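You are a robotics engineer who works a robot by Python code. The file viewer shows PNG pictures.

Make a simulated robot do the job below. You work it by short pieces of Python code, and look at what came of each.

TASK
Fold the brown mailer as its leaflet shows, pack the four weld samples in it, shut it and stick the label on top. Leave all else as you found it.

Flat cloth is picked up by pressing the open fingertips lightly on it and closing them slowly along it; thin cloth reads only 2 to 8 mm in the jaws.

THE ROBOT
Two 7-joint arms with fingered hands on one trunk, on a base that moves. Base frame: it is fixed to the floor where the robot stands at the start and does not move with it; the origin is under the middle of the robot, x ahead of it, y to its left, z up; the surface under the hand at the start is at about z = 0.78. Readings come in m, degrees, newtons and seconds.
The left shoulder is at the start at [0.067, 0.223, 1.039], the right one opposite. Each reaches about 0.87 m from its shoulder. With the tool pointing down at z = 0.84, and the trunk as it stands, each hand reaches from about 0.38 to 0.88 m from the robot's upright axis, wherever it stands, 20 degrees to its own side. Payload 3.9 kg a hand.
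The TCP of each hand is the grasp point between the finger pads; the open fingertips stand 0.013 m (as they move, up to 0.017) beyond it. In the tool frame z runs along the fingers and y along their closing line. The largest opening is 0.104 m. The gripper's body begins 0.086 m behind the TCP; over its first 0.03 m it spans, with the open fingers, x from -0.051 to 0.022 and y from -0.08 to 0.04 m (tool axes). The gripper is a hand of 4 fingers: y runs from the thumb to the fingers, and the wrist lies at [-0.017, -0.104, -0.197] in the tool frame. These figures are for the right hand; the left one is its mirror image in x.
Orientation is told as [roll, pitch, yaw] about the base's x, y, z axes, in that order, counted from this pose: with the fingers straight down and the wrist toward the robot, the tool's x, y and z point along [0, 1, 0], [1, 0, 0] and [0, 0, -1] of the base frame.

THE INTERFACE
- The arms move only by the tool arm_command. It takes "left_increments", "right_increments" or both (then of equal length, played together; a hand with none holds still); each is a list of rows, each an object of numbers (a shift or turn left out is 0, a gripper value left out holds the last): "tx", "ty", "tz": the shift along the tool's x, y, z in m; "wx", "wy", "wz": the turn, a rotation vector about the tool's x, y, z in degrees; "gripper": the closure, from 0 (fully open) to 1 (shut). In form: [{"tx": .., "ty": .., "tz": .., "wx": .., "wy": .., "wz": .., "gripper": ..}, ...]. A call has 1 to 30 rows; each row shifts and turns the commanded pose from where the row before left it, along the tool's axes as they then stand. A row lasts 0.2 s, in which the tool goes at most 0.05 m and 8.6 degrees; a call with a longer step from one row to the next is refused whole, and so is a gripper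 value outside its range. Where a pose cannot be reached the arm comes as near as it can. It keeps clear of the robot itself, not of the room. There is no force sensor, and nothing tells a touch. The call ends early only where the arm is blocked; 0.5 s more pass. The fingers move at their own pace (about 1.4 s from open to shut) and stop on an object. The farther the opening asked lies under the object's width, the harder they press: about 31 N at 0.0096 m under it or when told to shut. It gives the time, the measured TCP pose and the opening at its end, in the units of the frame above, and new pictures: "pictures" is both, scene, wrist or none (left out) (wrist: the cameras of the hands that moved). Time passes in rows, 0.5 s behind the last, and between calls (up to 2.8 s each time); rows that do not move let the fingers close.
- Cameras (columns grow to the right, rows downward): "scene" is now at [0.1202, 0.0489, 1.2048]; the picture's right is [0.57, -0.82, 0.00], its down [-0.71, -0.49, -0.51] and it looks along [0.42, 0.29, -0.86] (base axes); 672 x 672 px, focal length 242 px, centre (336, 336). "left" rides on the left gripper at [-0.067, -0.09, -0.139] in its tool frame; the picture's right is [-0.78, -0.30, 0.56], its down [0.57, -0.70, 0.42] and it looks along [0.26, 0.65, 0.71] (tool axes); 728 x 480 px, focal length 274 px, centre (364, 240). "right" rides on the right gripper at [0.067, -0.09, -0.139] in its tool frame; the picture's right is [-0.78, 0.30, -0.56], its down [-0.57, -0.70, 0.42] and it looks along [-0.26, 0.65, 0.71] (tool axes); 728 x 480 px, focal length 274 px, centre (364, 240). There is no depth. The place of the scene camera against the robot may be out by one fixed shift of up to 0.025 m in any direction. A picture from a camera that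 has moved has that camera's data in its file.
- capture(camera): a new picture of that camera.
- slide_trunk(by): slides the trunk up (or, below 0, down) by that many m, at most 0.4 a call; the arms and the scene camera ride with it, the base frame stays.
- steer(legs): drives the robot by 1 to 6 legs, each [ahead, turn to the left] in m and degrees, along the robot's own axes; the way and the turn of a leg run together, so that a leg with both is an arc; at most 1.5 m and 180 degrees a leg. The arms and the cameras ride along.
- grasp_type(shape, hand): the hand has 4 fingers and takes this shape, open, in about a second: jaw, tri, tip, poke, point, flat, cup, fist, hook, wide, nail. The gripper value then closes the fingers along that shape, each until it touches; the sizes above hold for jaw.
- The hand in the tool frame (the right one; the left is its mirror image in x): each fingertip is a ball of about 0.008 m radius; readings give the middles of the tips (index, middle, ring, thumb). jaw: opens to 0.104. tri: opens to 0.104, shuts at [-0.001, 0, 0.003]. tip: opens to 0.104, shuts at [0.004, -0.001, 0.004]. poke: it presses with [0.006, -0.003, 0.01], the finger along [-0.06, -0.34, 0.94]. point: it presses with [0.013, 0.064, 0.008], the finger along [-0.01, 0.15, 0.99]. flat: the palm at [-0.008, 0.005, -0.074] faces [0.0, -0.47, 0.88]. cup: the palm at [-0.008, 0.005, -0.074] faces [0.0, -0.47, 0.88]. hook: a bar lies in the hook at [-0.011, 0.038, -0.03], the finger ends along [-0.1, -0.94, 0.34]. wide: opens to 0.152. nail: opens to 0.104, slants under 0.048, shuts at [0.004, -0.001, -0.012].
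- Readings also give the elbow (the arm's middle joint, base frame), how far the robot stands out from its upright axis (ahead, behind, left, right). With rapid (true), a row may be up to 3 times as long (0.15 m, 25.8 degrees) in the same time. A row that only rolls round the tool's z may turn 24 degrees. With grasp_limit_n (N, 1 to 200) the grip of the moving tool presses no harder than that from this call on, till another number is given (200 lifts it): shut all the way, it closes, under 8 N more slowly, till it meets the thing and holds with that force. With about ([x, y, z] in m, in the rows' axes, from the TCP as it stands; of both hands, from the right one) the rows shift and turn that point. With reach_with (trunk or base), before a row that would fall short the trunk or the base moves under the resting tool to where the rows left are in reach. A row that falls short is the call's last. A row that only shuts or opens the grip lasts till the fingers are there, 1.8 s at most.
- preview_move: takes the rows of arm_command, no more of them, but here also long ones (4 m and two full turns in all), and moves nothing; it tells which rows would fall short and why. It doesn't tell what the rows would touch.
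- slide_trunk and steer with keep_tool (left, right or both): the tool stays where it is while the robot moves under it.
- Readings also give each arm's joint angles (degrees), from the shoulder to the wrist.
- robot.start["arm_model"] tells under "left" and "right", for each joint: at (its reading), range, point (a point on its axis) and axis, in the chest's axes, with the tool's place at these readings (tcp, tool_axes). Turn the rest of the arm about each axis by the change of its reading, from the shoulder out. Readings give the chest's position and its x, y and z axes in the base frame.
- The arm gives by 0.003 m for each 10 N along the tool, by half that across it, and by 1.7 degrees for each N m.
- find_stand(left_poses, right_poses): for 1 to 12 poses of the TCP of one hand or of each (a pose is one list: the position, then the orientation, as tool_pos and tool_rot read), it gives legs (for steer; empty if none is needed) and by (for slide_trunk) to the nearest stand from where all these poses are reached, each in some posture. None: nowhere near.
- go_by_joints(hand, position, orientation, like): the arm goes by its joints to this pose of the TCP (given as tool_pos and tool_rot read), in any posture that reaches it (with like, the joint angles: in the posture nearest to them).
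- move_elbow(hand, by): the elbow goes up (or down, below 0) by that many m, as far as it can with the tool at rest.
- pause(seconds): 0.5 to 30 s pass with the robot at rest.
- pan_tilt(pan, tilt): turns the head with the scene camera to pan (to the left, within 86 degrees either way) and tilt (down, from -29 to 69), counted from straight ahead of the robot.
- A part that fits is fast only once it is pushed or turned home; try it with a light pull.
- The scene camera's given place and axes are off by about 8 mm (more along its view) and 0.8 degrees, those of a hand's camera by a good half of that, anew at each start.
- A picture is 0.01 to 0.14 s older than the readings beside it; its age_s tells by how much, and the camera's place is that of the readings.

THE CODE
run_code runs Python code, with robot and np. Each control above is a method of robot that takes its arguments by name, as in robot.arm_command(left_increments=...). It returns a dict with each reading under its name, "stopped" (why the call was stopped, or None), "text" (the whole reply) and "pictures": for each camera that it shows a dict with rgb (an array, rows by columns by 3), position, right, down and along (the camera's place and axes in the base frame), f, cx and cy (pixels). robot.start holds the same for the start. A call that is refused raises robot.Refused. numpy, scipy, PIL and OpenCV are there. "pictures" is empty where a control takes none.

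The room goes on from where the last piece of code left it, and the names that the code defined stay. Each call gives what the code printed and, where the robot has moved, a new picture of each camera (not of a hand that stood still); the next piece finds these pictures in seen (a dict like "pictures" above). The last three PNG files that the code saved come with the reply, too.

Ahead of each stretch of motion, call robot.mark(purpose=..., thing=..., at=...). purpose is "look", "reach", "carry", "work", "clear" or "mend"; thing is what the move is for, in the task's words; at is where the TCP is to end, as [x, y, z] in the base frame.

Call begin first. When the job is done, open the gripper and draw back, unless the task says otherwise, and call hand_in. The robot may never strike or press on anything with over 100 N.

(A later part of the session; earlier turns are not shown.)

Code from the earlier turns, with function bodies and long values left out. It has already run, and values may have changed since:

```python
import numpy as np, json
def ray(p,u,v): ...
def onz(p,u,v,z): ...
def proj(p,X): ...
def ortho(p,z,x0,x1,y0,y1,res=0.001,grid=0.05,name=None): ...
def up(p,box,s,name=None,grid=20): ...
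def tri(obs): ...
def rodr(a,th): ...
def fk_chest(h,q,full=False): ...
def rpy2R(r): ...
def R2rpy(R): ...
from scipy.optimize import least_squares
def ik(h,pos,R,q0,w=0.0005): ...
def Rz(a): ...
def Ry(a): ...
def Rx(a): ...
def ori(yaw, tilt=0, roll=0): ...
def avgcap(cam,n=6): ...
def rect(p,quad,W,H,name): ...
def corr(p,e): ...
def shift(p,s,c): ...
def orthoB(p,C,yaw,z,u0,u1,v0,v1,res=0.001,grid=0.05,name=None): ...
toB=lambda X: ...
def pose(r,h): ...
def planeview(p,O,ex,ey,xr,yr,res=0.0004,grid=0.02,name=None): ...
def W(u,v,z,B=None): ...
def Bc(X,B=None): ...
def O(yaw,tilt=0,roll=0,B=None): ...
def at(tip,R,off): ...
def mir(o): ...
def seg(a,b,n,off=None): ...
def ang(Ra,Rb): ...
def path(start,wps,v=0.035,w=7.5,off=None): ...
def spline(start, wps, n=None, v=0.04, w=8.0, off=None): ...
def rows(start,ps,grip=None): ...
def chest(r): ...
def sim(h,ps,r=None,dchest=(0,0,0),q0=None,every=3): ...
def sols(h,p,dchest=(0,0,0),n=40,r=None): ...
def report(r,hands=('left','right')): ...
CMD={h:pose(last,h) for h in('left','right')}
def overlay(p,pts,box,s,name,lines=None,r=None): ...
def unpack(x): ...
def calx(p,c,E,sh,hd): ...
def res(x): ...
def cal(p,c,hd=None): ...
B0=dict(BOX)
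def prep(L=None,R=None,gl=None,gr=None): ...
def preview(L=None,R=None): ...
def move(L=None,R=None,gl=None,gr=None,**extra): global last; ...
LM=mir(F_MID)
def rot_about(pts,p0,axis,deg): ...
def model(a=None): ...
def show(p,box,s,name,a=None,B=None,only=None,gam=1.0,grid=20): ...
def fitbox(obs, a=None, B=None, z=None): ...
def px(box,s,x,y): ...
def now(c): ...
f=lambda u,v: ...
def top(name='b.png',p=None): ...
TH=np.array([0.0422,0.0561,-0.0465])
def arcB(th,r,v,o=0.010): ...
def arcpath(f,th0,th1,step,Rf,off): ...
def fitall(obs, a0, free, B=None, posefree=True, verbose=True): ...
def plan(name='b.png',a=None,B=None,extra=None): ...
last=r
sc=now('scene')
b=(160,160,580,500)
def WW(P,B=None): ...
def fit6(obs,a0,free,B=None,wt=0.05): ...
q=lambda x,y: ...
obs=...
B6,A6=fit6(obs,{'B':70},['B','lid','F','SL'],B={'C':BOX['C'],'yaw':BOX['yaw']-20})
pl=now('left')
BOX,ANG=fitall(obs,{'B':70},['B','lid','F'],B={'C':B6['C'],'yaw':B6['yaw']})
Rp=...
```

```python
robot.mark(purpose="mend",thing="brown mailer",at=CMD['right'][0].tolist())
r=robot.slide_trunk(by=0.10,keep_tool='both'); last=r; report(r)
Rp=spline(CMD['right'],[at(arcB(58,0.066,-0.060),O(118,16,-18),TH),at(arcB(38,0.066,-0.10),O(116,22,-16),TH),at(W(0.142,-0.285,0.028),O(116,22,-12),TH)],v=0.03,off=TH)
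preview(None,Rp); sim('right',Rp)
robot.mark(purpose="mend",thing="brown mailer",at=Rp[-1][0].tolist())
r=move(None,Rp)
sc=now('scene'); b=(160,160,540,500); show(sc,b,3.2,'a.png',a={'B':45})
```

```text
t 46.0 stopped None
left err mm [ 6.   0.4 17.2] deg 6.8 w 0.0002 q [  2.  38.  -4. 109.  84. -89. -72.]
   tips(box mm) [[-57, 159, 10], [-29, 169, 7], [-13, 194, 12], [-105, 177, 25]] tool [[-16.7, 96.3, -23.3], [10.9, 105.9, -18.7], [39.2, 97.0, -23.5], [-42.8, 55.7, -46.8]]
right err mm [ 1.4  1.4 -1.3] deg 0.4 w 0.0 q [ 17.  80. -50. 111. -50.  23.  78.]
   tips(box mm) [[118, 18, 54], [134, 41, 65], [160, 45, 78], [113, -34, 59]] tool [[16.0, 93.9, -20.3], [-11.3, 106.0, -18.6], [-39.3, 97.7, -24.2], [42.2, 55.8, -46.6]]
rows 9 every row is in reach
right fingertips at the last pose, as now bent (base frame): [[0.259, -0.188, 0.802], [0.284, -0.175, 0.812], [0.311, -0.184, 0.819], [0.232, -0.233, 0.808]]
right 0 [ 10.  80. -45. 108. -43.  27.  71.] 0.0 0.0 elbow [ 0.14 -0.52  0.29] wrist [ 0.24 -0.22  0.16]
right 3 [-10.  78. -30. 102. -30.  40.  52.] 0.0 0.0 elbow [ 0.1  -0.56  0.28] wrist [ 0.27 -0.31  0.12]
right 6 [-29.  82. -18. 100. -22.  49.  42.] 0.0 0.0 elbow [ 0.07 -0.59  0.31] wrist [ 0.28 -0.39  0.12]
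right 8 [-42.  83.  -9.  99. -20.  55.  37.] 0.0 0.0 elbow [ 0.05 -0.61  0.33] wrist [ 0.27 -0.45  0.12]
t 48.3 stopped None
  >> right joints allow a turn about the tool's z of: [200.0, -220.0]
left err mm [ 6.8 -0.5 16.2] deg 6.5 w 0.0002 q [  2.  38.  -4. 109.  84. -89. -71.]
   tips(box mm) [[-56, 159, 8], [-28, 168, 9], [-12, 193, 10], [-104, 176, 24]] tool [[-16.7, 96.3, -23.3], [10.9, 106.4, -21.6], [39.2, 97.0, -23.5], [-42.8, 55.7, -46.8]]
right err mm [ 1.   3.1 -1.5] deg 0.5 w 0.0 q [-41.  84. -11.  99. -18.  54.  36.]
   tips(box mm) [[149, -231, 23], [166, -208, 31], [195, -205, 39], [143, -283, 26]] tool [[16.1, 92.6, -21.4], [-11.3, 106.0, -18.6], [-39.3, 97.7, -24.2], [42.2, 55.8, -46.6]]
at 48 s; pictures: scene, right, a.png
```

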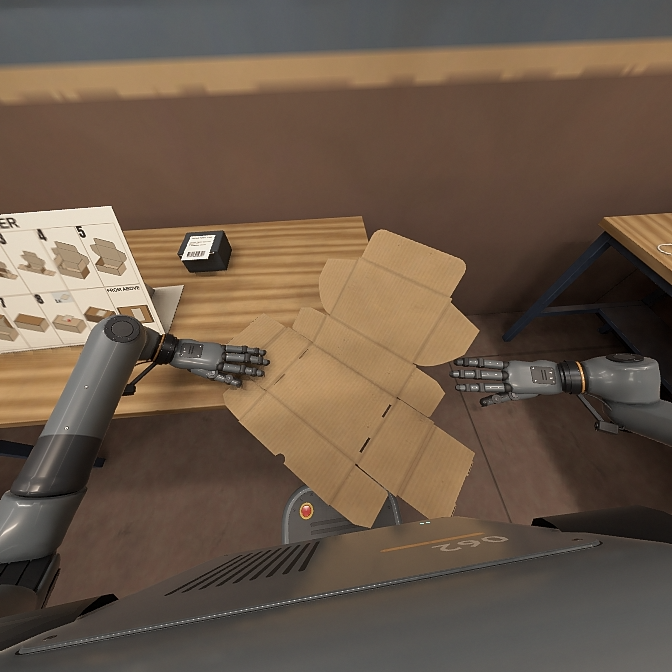

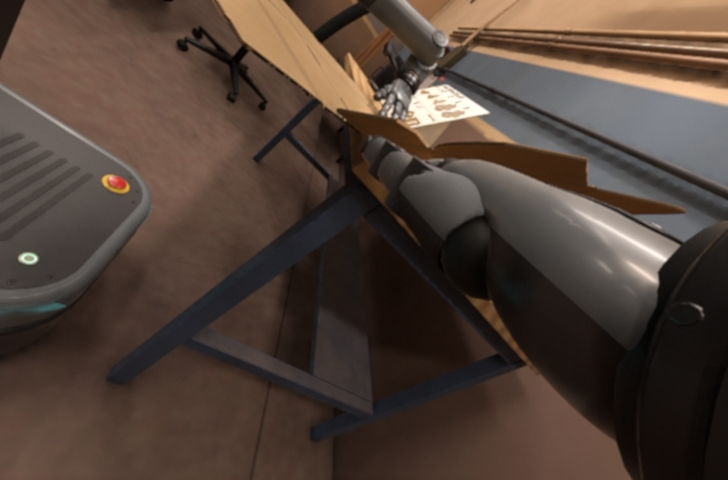

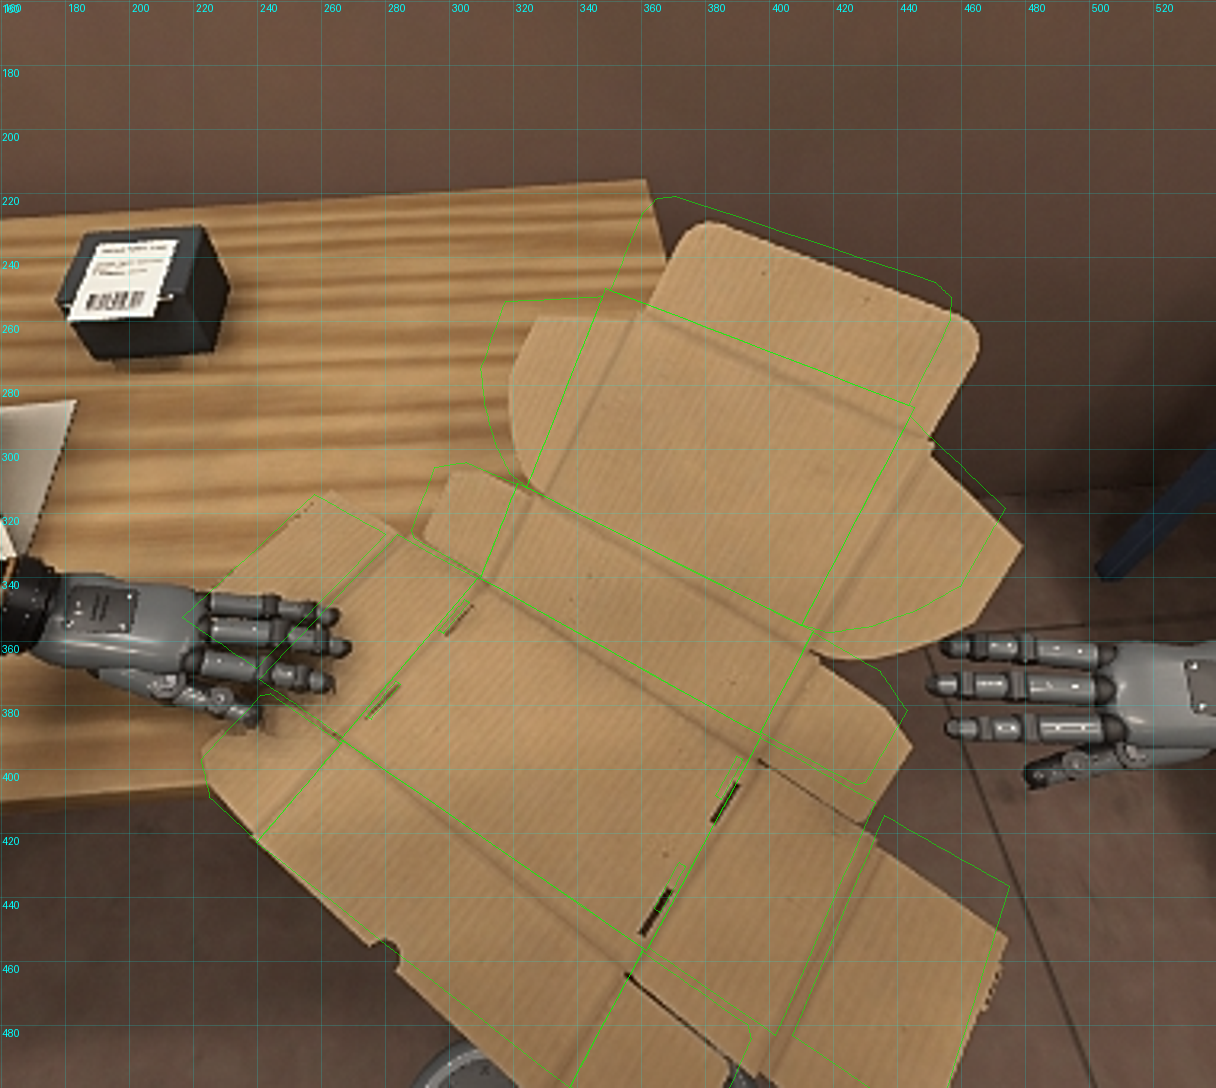

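```python
q=lambda x,y:px(b,3.2,x,y)
obs=[(sc,q(625,973),'F',0),(sc,q(757,760),'B',0),(sc,q(1006,938),'IR',2),(sc,q(725,803),'sRB',None),(sc,q(655,912),'sRF',None),(sc,q(459,620),'sLB',None),(sc,q(383,702),'sLF',None),
(sc,q(912,748),'eBR',3),(sc,q(1022,546),'dR',5),(sc,q(535,316),'dL',5),(sc,q(935,443),'lid',1),(sc,q(643,313),'lid',2),(sc,q(811,653),'lid',0),(sc,q(545,495),'lid',3),(sc,q(201,747),'eFL',3),(sc,q(250,836),'F',2),(sc,q(451,472),'eBL',3)]
BOX,ANG=fitall(obs,{'B':40},['B','lid','F','dR','eBR'])
plan(a=ANG); report(last)
show(sc,(180,200,520,540),3.2,'a.png',a=ANG)
```

```text
box in B0 [-0.1584 -0.0667  0.    ] -45.64 {'B': np.float64(41.1), 'lid': np.float64(-3.9), 'F': np.float64(-1.8), 'dR': np.float64(4.9), 'eBR': np.float64(2.8)} res [-0.3 -0.1  0.5  0.3  0.6 -0.1 -0.2  0.1  0.1 -0.1  0.1  0.2 -0.1 -0.4
 -0.2 -0.  -0.  -0.   1.8 -0.1  0.2  0.1 -0.7 -0.9 -0.6 -0.3 -0.8  0.3
 -0.1  0.7 -0.5  0.2  0.3 -0.5]
t 48.3 stopped None
  >> right joints allow a turn about the tool's z of: [200.0, -220.0]
left err mm [ 6.9  0.  16.2] deg 6.5 w 0.0002 q [  2.  38.  -4. 109.  84. -89. -71.]
   tips(box mm) [[-58, 158, 8], [-30, 169, 9], [-16, 195, 10], [-107, 172, 24]] tool [[-16.7, 96.3, -23.3], [10.9, 106.4, -21.6], [39.2, 97.0, -23.5], [-42.8, 55.7, -46.8]]
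right err mm [ 0.8  3.1 -1.5] deg 0.5 w 0.0 q [-41.  84. -11.  99. -18.  54.  36.]
   tips(box mm) [[173, -217, 23], [189, -193, 31], [218, -188, 39], [171, -269, 26]] tool [[16.1, 92.6, -21.4], [-11.3, 106.0, -18.6], [-39.3, 97.7, -24.2], [42.2, 55.8, -46.6]]
at 48 s; pictures: b.png, a.png
```

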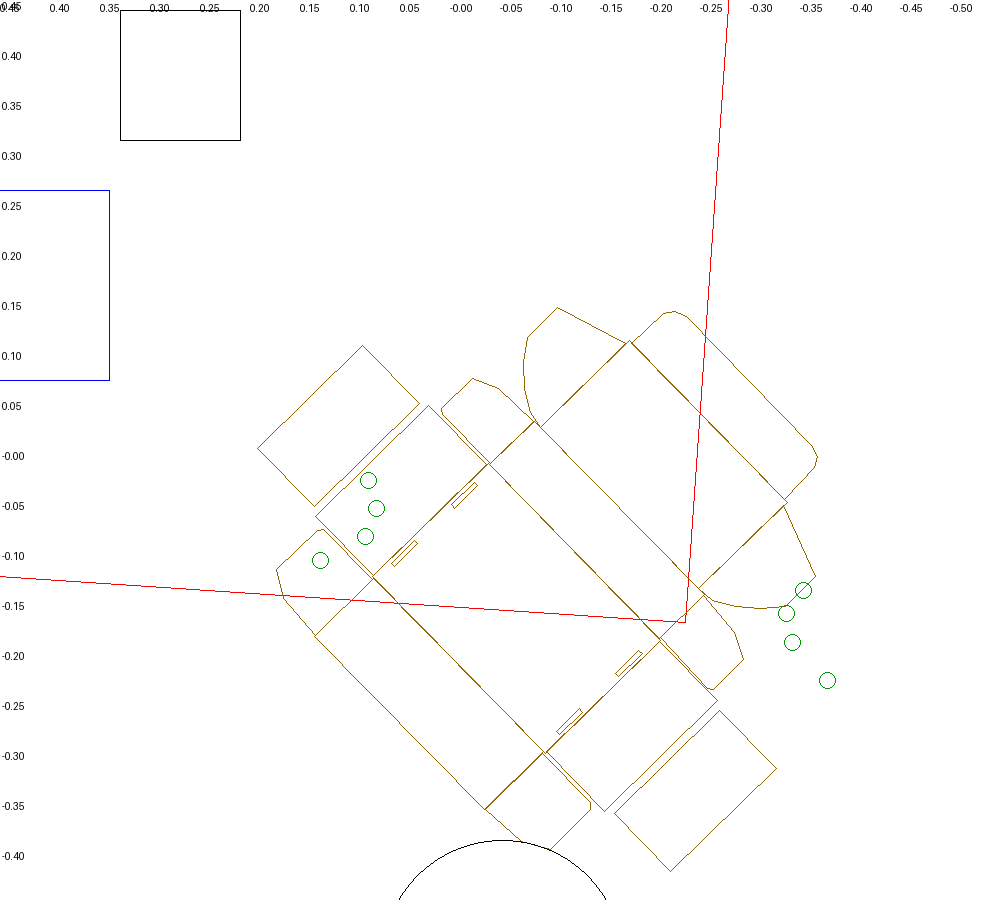

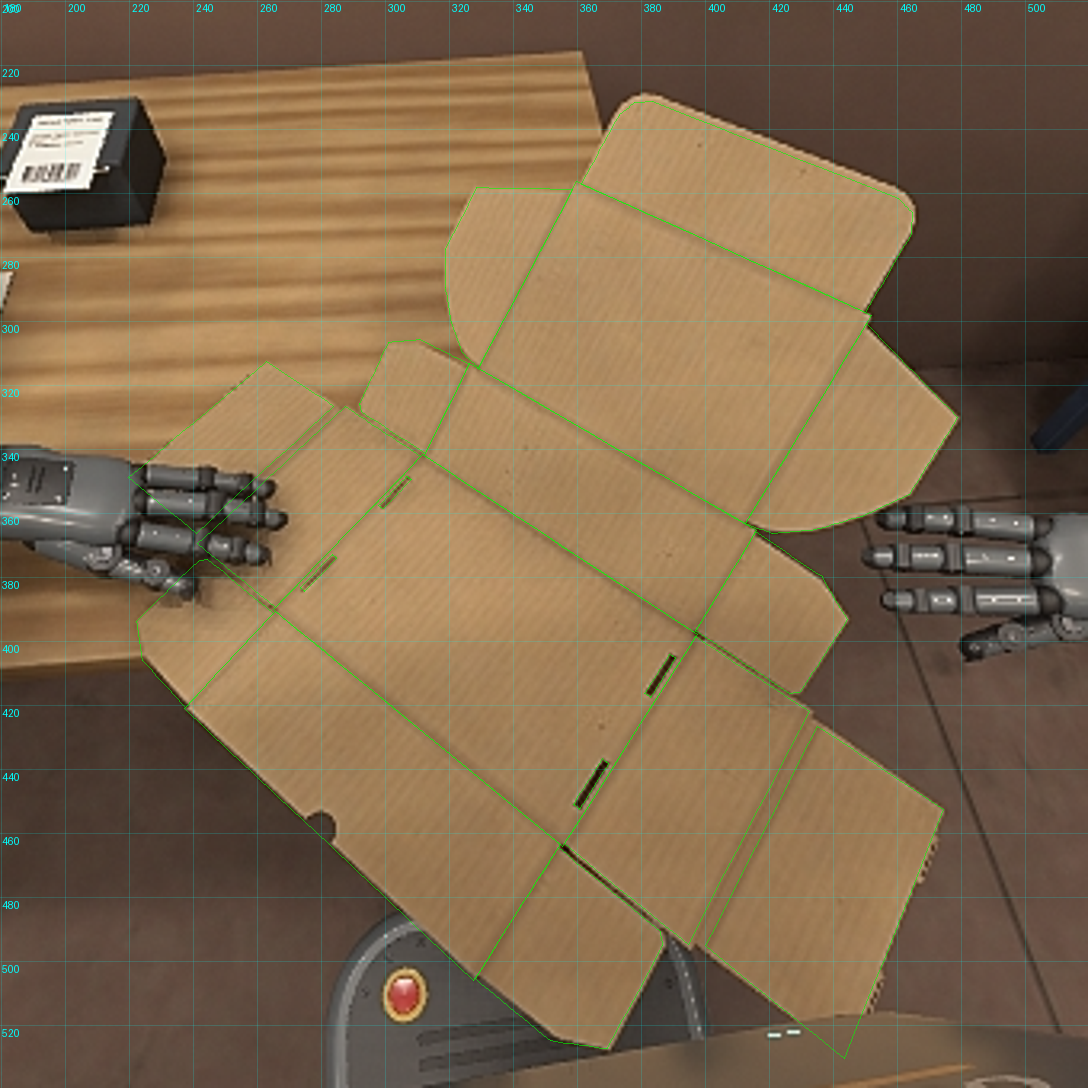

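```python
RM=np.array([-0.0393,0.0977,-0.0242]); F_MID=np.array([-0.011,0.1055,-0.0186])
Rpush=O(108,-3,6)
Rp=spline(CMD['right'],[at(W(0.15,-0.238,0.04),O(118,18,-8),F_MID),at(W(0.065,-0.225,0.06),O(114,6,0),F_MID),at(W(0.066,-0.10,0.035),Rpush,RM),at(W(0.072,-0.062,0.009),Rpush,RM)],v=0.035,off=F_MID)
Rp+=path(Rp[-1],[at(W(0.076,-0.060,-0.001),Rpush,RM)],v=0.006)
piv=W(-0.030,0.169,0); tip0=W(0.076,-0.060,-0.001)
Rp+=[at(piv+Rz(a)@(tip0-piv),Rz(a*0.3)@Rpush,RM) for a in np.linspace(0,31,10)[1:]]
preview(None,Rp); sim('right',Rp)
```

```text
rows 22 every row is in reach
right fingertips at the last pose, as now bent (base frame): [[0.327, 0.022, 0.781], [0.354, 0.034, 0.776], [0.382, 0.025, 0.779], [0.303, -0.013, 0.812]]
right 0 [-54.  84.   0. 102. -19.  54.  36.] 0.0 0.0 elbow [ 0.08 -0.61  0.35] wrist [ 0.29 -0.45  0.13]
right 3 [-66.  53.  25. 117. -61.  65.  69.] 0.0 0.0 elbow [-0.06 -0.64  0.31] wrist [ 0.21 -0.46  0.18]
right 6 [-63.  48.  25. 135. -85.  65. 102.] 0.0 0.0 elbow [-0.07 -0.64  0.28] wrist [ 0.14 -0.38  0.22]
right 9 [ -37.   56.    5.  136. -103.   65.  135.] 0.0 0.0 elbow [ 0.03 -0.6   0.22] wrist [ 0.12 -0.27  0.21]
right 12 [ -28.   53.   -3.  129. -108.   64.  136.] 0.0 0.0 elbow [ 0.04 -0.58  0.2 ] wrist [ 0.13 -0.24  0.18]
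right 15 [ -17.   53.   -5.  120. -103.   69.  132.] 0.0 0.0 elbow [ 0.08 -0.54  0.18] wrist [ 0.18 -0.22  0.18]
right 18 [  -6.   51.   -9.  111. -101.   73.  128.] 0.0 0.0 elbow [ 0.11 -0.51  0.17] wrist [ 0.23 -0.19  0.18]
right 21 [   5.   48.  -13.  100. -101.   77.  124.] 0.0 0.0 elbow [ 0.14 -0.46  0.16] wrist [ 0.26 -0.15  0.18]
at 48 s; pictures: scene
```

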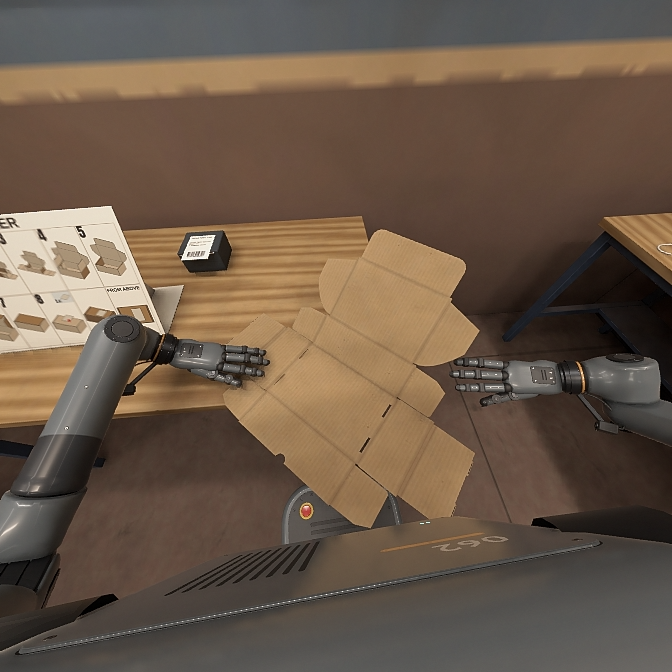

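```python
Rp=spline(CMD['right'],[at(W(0.15,-0.238,0.04),O(118,18,-8),F_MID),at(W(0.07,-0.222,0.06),O(116,6,0),F_MID),at(W(0.066,-0.085,0.035),Rpush,RM),at(W(0.072,-0.047,0.011),Rpush,RM)],v=0.035,off=F_MID)
tip0=W(0.076,-0.045,0.002)
Rp+=path(Rp[-1],[at(tip0,Rpush,RM)],v=0.006)
Rp+=[at(piv+Rz(a)@(tip0-piv),Rz(a*0.4)@Rpush,RM) for a in np.linspace(0,31,10)[1:]]
robot.mark(purpose="mend",thing="brown mailer",at=Rp[-1][0].tolist())
r=move(None,Rp)
Bp={'C':piv+Rz(31)@(BOX['C']-piv),'yaw':BOX['yaw']+31}
sc=now('scene'); b=(180,180,540,480); show(sc,b,3.4,'a.png',a=ANG,B=Bp)
```

```text
t 53.2 stopped None
  >> right joints allow a turn about the tool's z of: [60.0, -310.0]
left err mm [ 6.4 -1.  17.5] deg 6.7 w 0.0958 q [  2.  38.  -4. 108.  84. -89. -72.]
   tips(box mm) [[-59, 158, 11], [-31, 168, 9], [-17, 194, 12], [-108, 171, 26]] tool [[-16.2, 95.3, -24.7], [10.8, 105.8, -19.7], [39.2, 97.0, -23.5], [-42.8, 55.7, -46.8]]
right err mm [-1.4  3.9  3.5] deg 2.1 w 0.0 q [  8.  48. -16.  98. -98.  77. 121.]
   tips(box mm) [[124, 10, 11], [140, 36, 7], [168, 44, 13], [123, -32, 40]] tool [[16.1, 92.6, -21.4], [-11.9, 106.4, -19.9], [-39.2, 97.9, -27.9], [40.7, 56.4, -47.0]]
at 53 s; pictures: scene, right, left, a.png
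```

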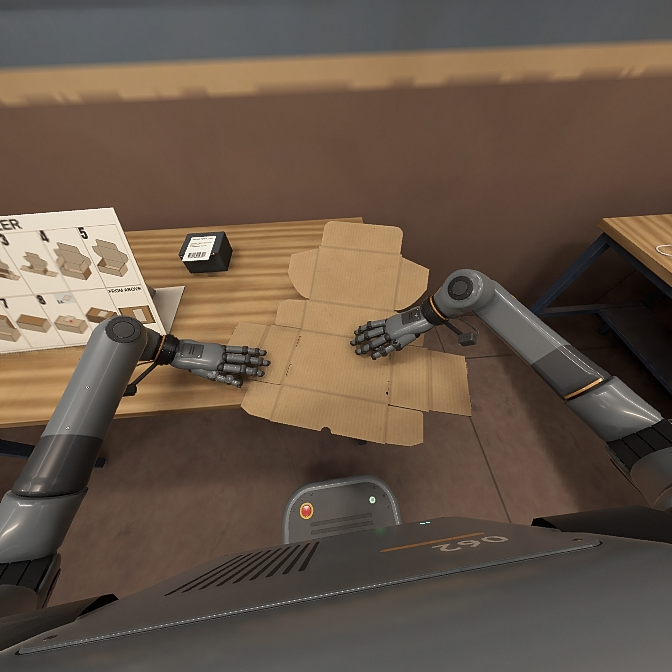

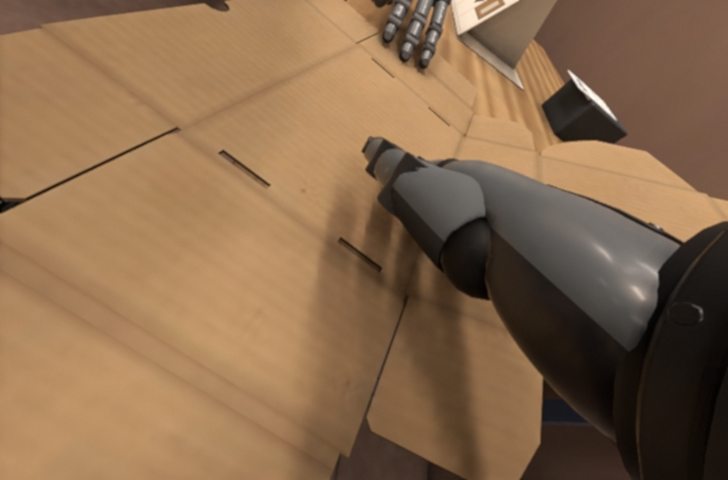

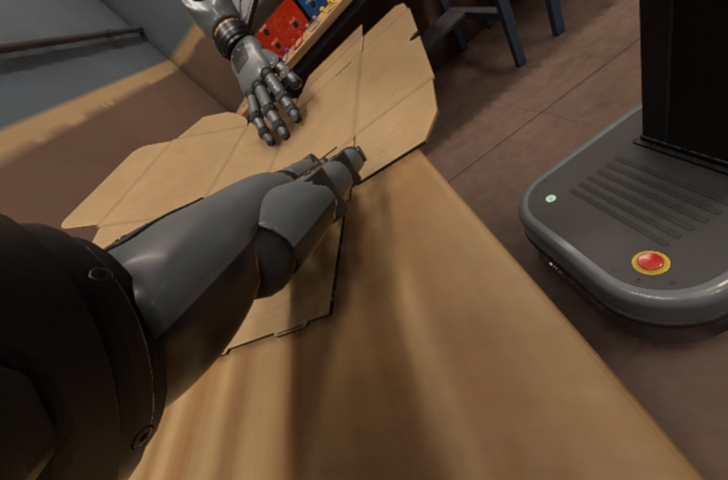

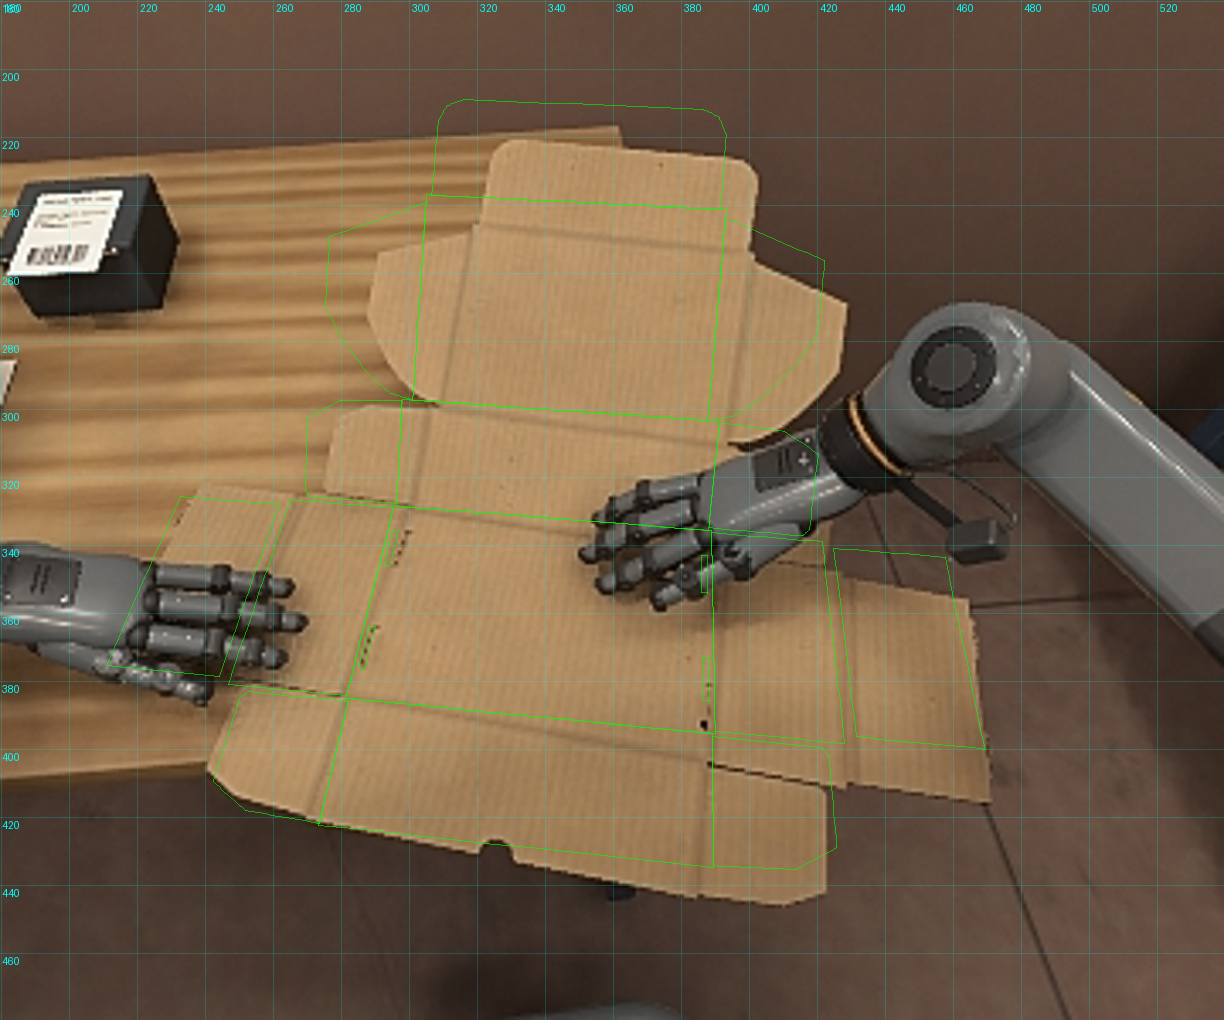

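```python
q=lambda x,y:px(b,3.4,x,y)
obs=[(sc,q(708,764),'F',0),(sc,q(990,802),'IR',1),(sc,q(968,600),'IR',2),(sc,q(402,548),'sLB',None),(sc,q(370,648),'sLF',None),(sc,q(349,698),'F',3),
(sc,q(847,303),'dR',5),(sc,q(378,253),'dL',5),(sc,q(755,253),'lid',1),(sc,q(473,225),'lid',2),(sc,q(726,442),'lid',0),(sc,q(441,405),'lid',3),(sc,q(206,769),'eFL',3),(sc,q(826,892),'eFR',3)]
BOX,ANG=fitall(obs,{'B':30},['B','lid','F','dR'],B=Bp)
t0=Bc(CMD['left'][0]+CMD['left'][1]@LM); print(t0)
RLh=O(-84,4,-6)
Lp=path(CMD['left'],[at(W(t0[0],t0[1],0.022),CMD['left'][1],LM)],v=0.015)
Lp+=spline(Lp[-1],[at(W(t0[0]-0.005,t0[1]-0.02,0.032),CMD['left'][1],LM),at(W(-0.058,0.066,0.028),RLh,LM),at(W(-0.060,0.060,0.008),RLh,LM)],off=LM)
Lp+=path(Lp[-1],[at(W(-0.062,0.060,-0.022),RLh,LM)],v=0.01)
preview(Lp); sim('left',Lp)
robot.mark(purpose="reach",thing="floor of the brown mailer",at=Lp[-1][0].tolist())
r=move(Lp)
sc=now('scene'); b=(180,180,540,480); show(sc,b,3.4,'a.png',a=ANG)
```

```text
box in B0 [-0.0829 -0.1     0.    ] -19.48 {'B': np.float64(30.2), 'lid': np.float64(-4.8), 'F': np.float64(-1.6), 'dR': np.float64(3.9)} res [ 0.1 -0.3  0.5  0.2 -0.2 -0.3  0.   0.3 -0.3 -0.4 -0.8 -0.2 -0.  -0.
  0.4  0.1 -0.3  0.1  0.2 -0.5  0.6  0.6 -0.6  0.1  0.1  0.2  0.2 -0.2]
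[-0.03827237  0.17280434 -0.023     ]
rows 11 every row is in reach
left fingertips at the last pose, as now bent (base frame): [[0.208, 0.149, 0.801], [0.235, 0.138, 0.795], [0.263, 0.149, 0.796], [0.182, 0.19, 0.818]]
left 0 [  3.  40.  -7. 111.  79. -89. -67.] 0.0 0.0 elbow [-0.44  0.32  0.13] wrist [-0.1   0.38  0.16]
left 3 [  3.  40.  -7. 119.  80. -92. -60.] 0.0 0.0 elbow [-0.44  0.32  0.14] wrist [-0.1   0.35  0.2 ]
left 6 [  9.  35. -19. 116.  79. -95. -59.] 0.0 0.0 elbow [-0.41  0.31  0.12] wrist [-0.06  0.28  0.17]
left 9 [  8.  35. -21. 114.  77. -93. -61.] 0.0 0.0 elbow [-0.41  0.3   0.12] wrist [-0.06  0.28  0.15]
left 10 [  7.  35. -21. 113.  76. -92. -62.] 0.0 0.0 elbow [-0.41  0.3   0.12] wrist [-0.06  0.28  0.14]
t 56.4 stopped None
  >> left joints allow a turn about the tool's z of: [150.0, -150.0]
left err mm [ 4.1 -1.4 24.4] deg 5.8 w 0.0958 q [  7.  36. -17. 115.  82. -92. -64.]
   tips(box mm) [[-88, 69, 19], [-61, 60, 15], [-33, 72, 15], [-117, 109, 36]] tool [[-16.2, 95.3, -24.7], [10.7, 106.4, -19.8], [39.2, 97.0, -23.5], [-42.8, 55.7, -46.8]]
right err mm [2.3 4.1 4.6] deg 2.3 w 0.0 q [  8.  48. -16.  98. -98.  76. 121.]
   tips(box mm) [[35, -39, 13], [60, -24, 8], [90, -30, 10], [16, -77, 41]] tool [[16.1, 92.6, -21.4], [-10.3, 106.1, -19.1], [-39.2, 97.2, -24.0], [40.7, 56.4, -47.0]]
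at 56 s; pictures: scene, left, a.png
```

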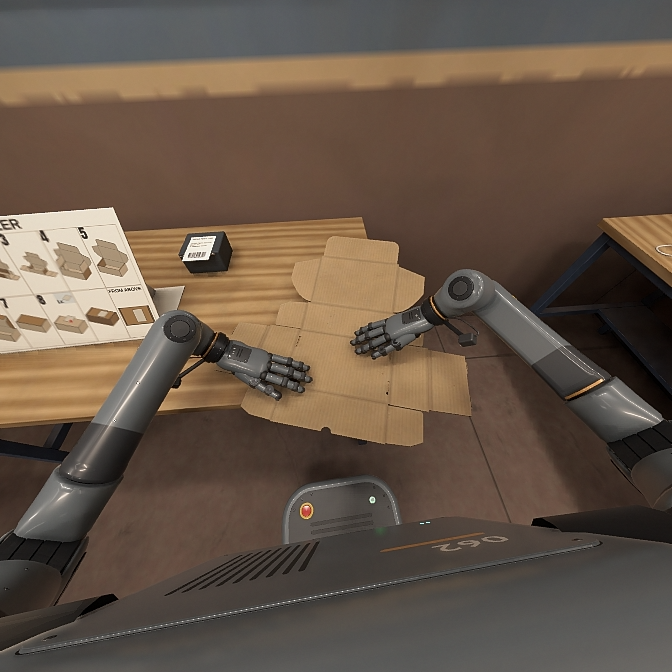

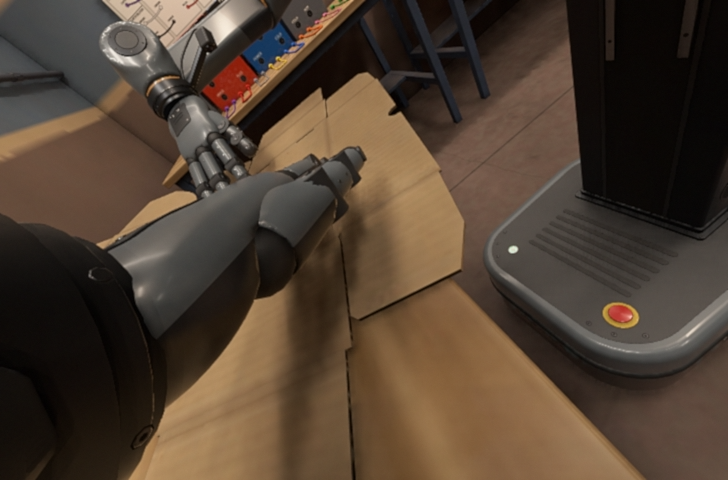

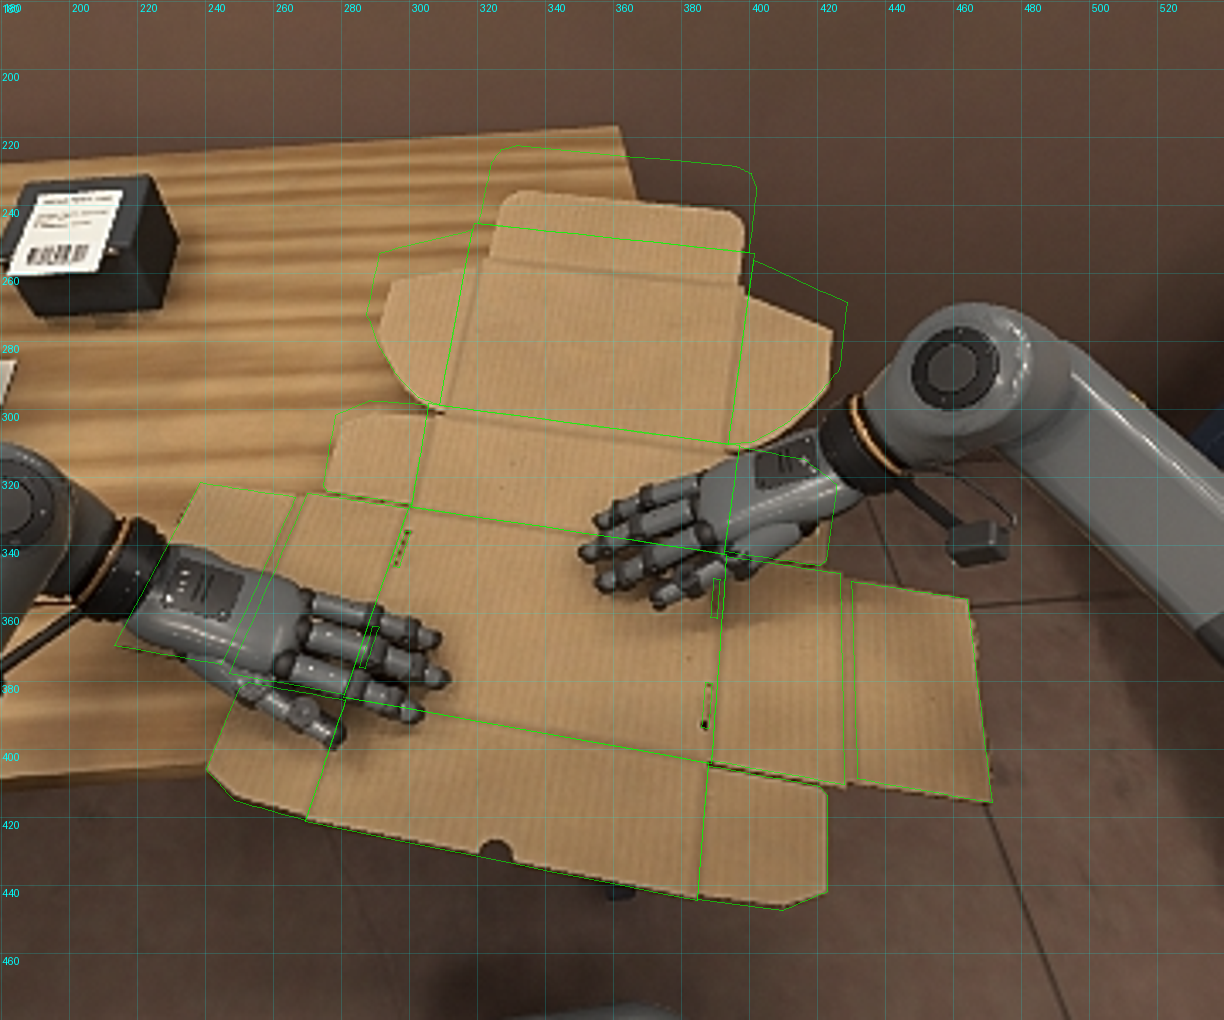

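```python
def sync(*hs):
    for h in hs: CMD[h]=pose(last,h)
sync('left')
Lp=path(CMD['left'],[at(W(-0.060,0.060,0.008),RLh,LM),at(W(-0.062,0.060,-0.020),RLh,LM)],v=0.01)
t0=Bc(CMD['right'][0]+CMD['right'][1]@F_MID); print(t0)
Rp=[CMD['right']]*3
Rp+=spline(CMD['right'],[at(W(t0[0]-0.006,t0[1]-0.003,0.03),CMD['right'][1],F_MID),at(W(0.07,-0.20,0.07),O(100,8,0),F_MID),at(W(0.12,-0.228,0.05),O(102,16,-8),F_MID)],off=F_MID)
preview(Lp,Rp)
robot.mark(purpose="reach",thing="back wall of the brown mailer",at=Rp[-1][0].tolist())
r=move(Lp,Rp)
sc=now('scene'); b=(180,180,540,480); show(sc,b,3.4,'a.png',a=ANG)
```

```text
[ 0.05974834 -0.02779391 -0.00100952]
rows 11 every row is in reach
left fingertips at the last pose, as now bent (base frame): [[0.207, 0.147, 0.771], [0.234, 0.137, 0.764], [0.261, 0.148, 0.763], [0.181, 0.186, 0.793]]
right fingertips at the last pose, as now bent (base frame): [[0.38, -0.172, 0.825], [0.404, -0.155, 0.83], [0.432, -0.16, 0.836], [0.36, -0.219, 0.836]]
t 59.7 stopped None
  >> left joints allow a turn about the tool's z of: [150.0, -150.0]
  >> right joints allow a turn about the tool's z of: [90.0, -260.0]
left err mm [ 3.8 -4.8 13. ] deg 5.3 w 0.0958 q [  7.  35. -18. 114.  82. -91. -64.]
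   tips(box mm) [[-87, 66, 8], [-59, 57, 6], [-32, 68, 6], [-116, 106, 28]] tool [[-16.0, 94.5, -22.7], [11.3, 106.5, -21.1], [39.0, 98.2, -24.4], [-42.8, 55.7, -46.8]]
right err mm [ 4.   1.9 -0.1] deg 0.5 w 0.0 q [  1.  52.   5.  70. -75.  89.  70.]
   tips(box mm) [[100, -245, 46], [125, -229, 46], [152, -231, 57], [83, -291, 56]] tool [[16.1, 92.6, -21.4], [-11.3, 101.6, -15.0], [-38.9, 96.2, -24.0], [40.7, 56.4, -47.0]]
at 60 s; pictures: scene, right, left, a.png
```

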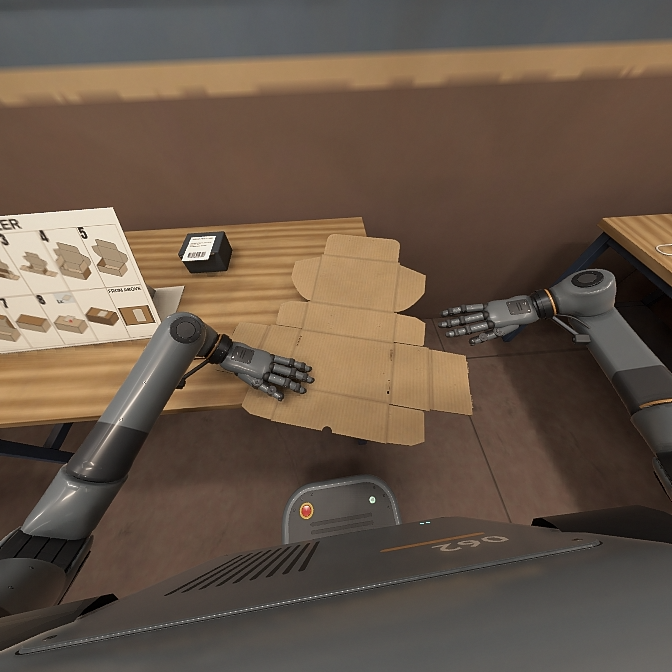

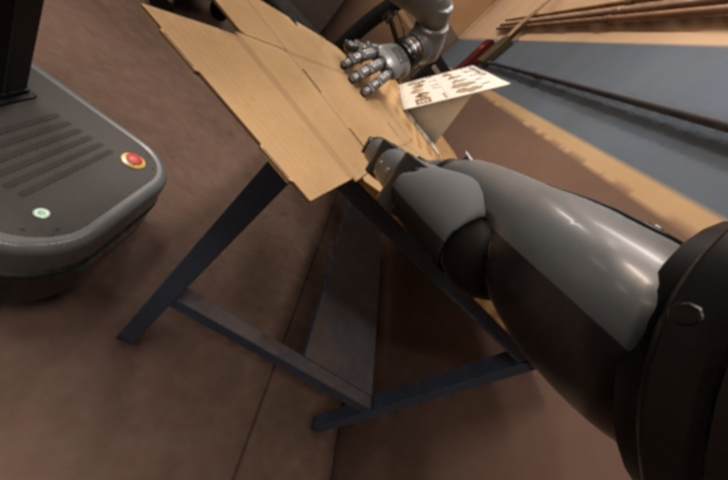

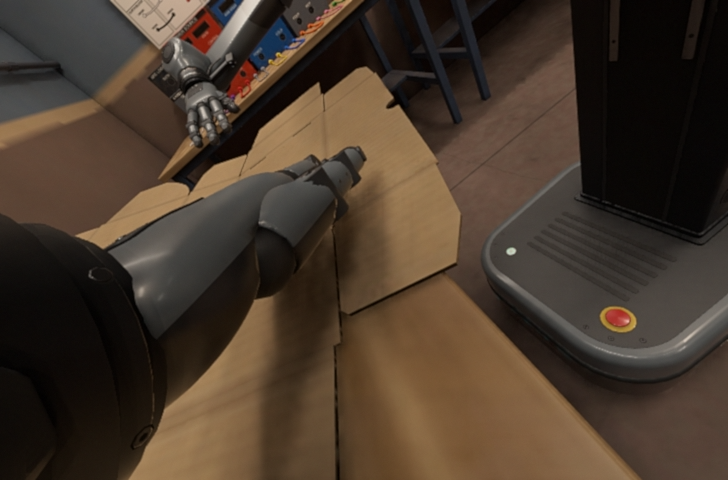

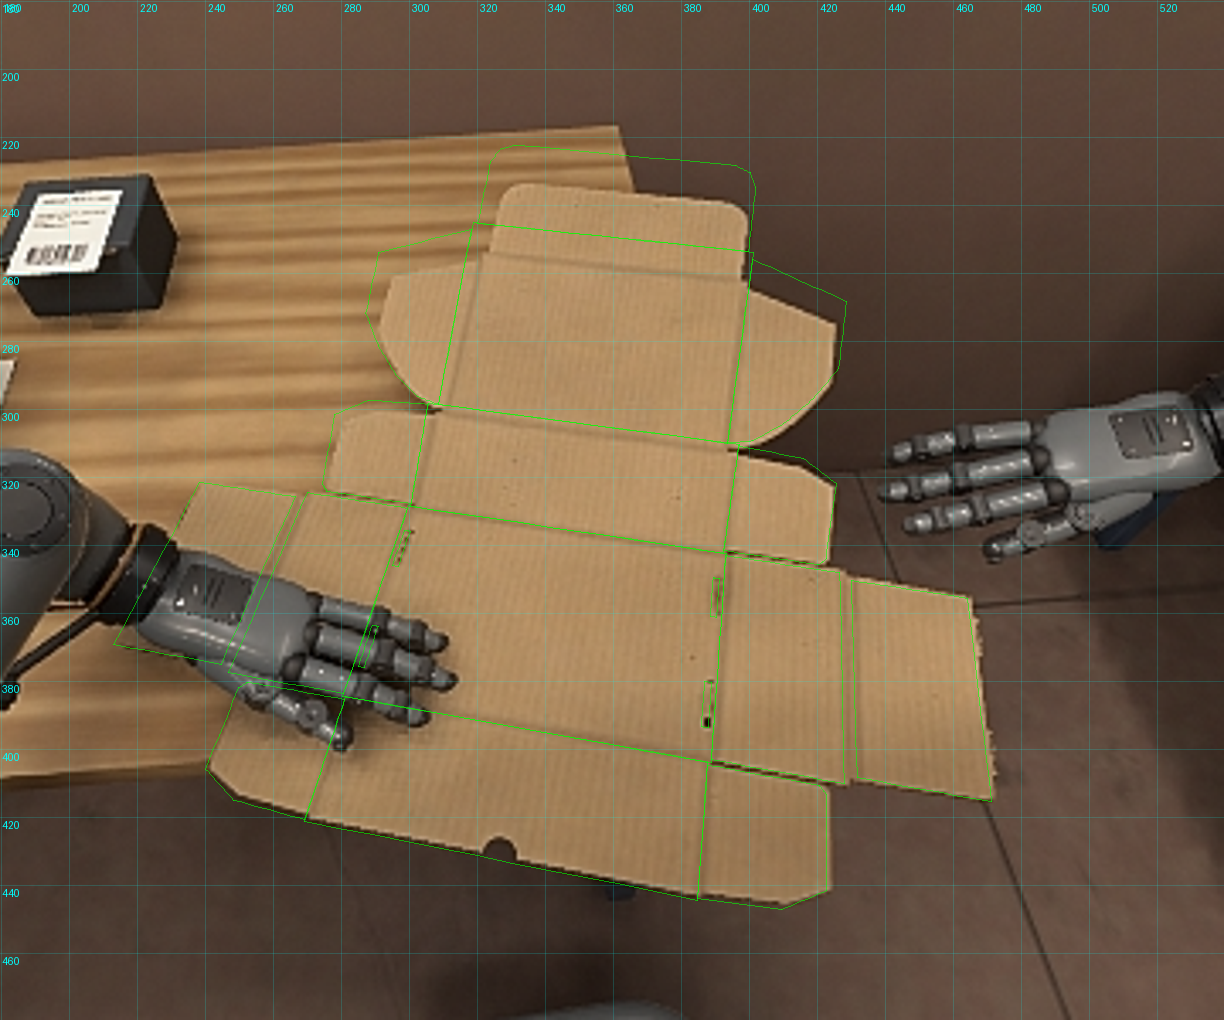

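```python
sync('right')
Rp=spline(CMD['right'],[at(W(0.188,-0.218,0.012),O(100,26,-10),F_MID),at(W(0.192,-0.130,0.013),O(98,27,-13),F_MID),at(W(0.186,-0.108,0.034),O(98,24,-18),F_MID),at(arcB(34,0.064,-0.105),O(100,20,-18),TH),at(arcB(55,0.066,-0.062),O(105,16,-18),TH)],v=0.025,off=F_MID)
Rp+=arcpath(lambda th:arcB(th,0.066,-0.056),55,130,11,lambda s:O(105-2*s,15,-18-4*s),TH)
preview(None,Rp)
robot.mark(purpose="work",thing="back wall of the brown mailer",at=Rp[-1][0].tolist())
r=move(None,Rp)
sc=now('scene'); b=(180,200,540,500); show(sc,b,3.4,'a.png',a={'B':127})
```

```text
rows 21 every row is in reach
right fingertips at the last pose, as now bent (base frame): [[0.356, 0.066, 0.831], [0.381, 0.08, 0.838], [0.405, 0.077, 0.855], [0.336, 0.019, 0.837]]
t 64.4 stopped None
  >> right joints allow a turn about the tool's z of: [90.0, -240.0]
left err mm [ 4.7 -3.  13.5] deg 5.9 w 0.0001 q [  7.  35. -18. 113.  82. -91. -64.]
   tips(box mm) [[-86, 68, 11], [-58, 59, 6], [-30, 72, 6], [-115, 108, 28]] tool [[-16.4, 95.3, -24.7], [11.0, 106.6, -19.3], [39.4, 96.7, -22.9], [-42.8, 55.7, -46.8]]
right err mm [-0.1  1.1 -0.2] deg 0.6 w 0.0961 q [  5.  39.  -9.  96. -92.  64.  88.]
   tips(box mm) [[64, -6, 57], [88, 10, 64], [114, 6, 77], [48, -53, 59]] tool [[16.8, 95.9, -25.3], [-10.9, 105.0, -19.2], [-38.9, 96.2, -24.0], [40.1, 57.1, -47.3]]
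at 64 s; pictures: scene, right, left, a.png
```

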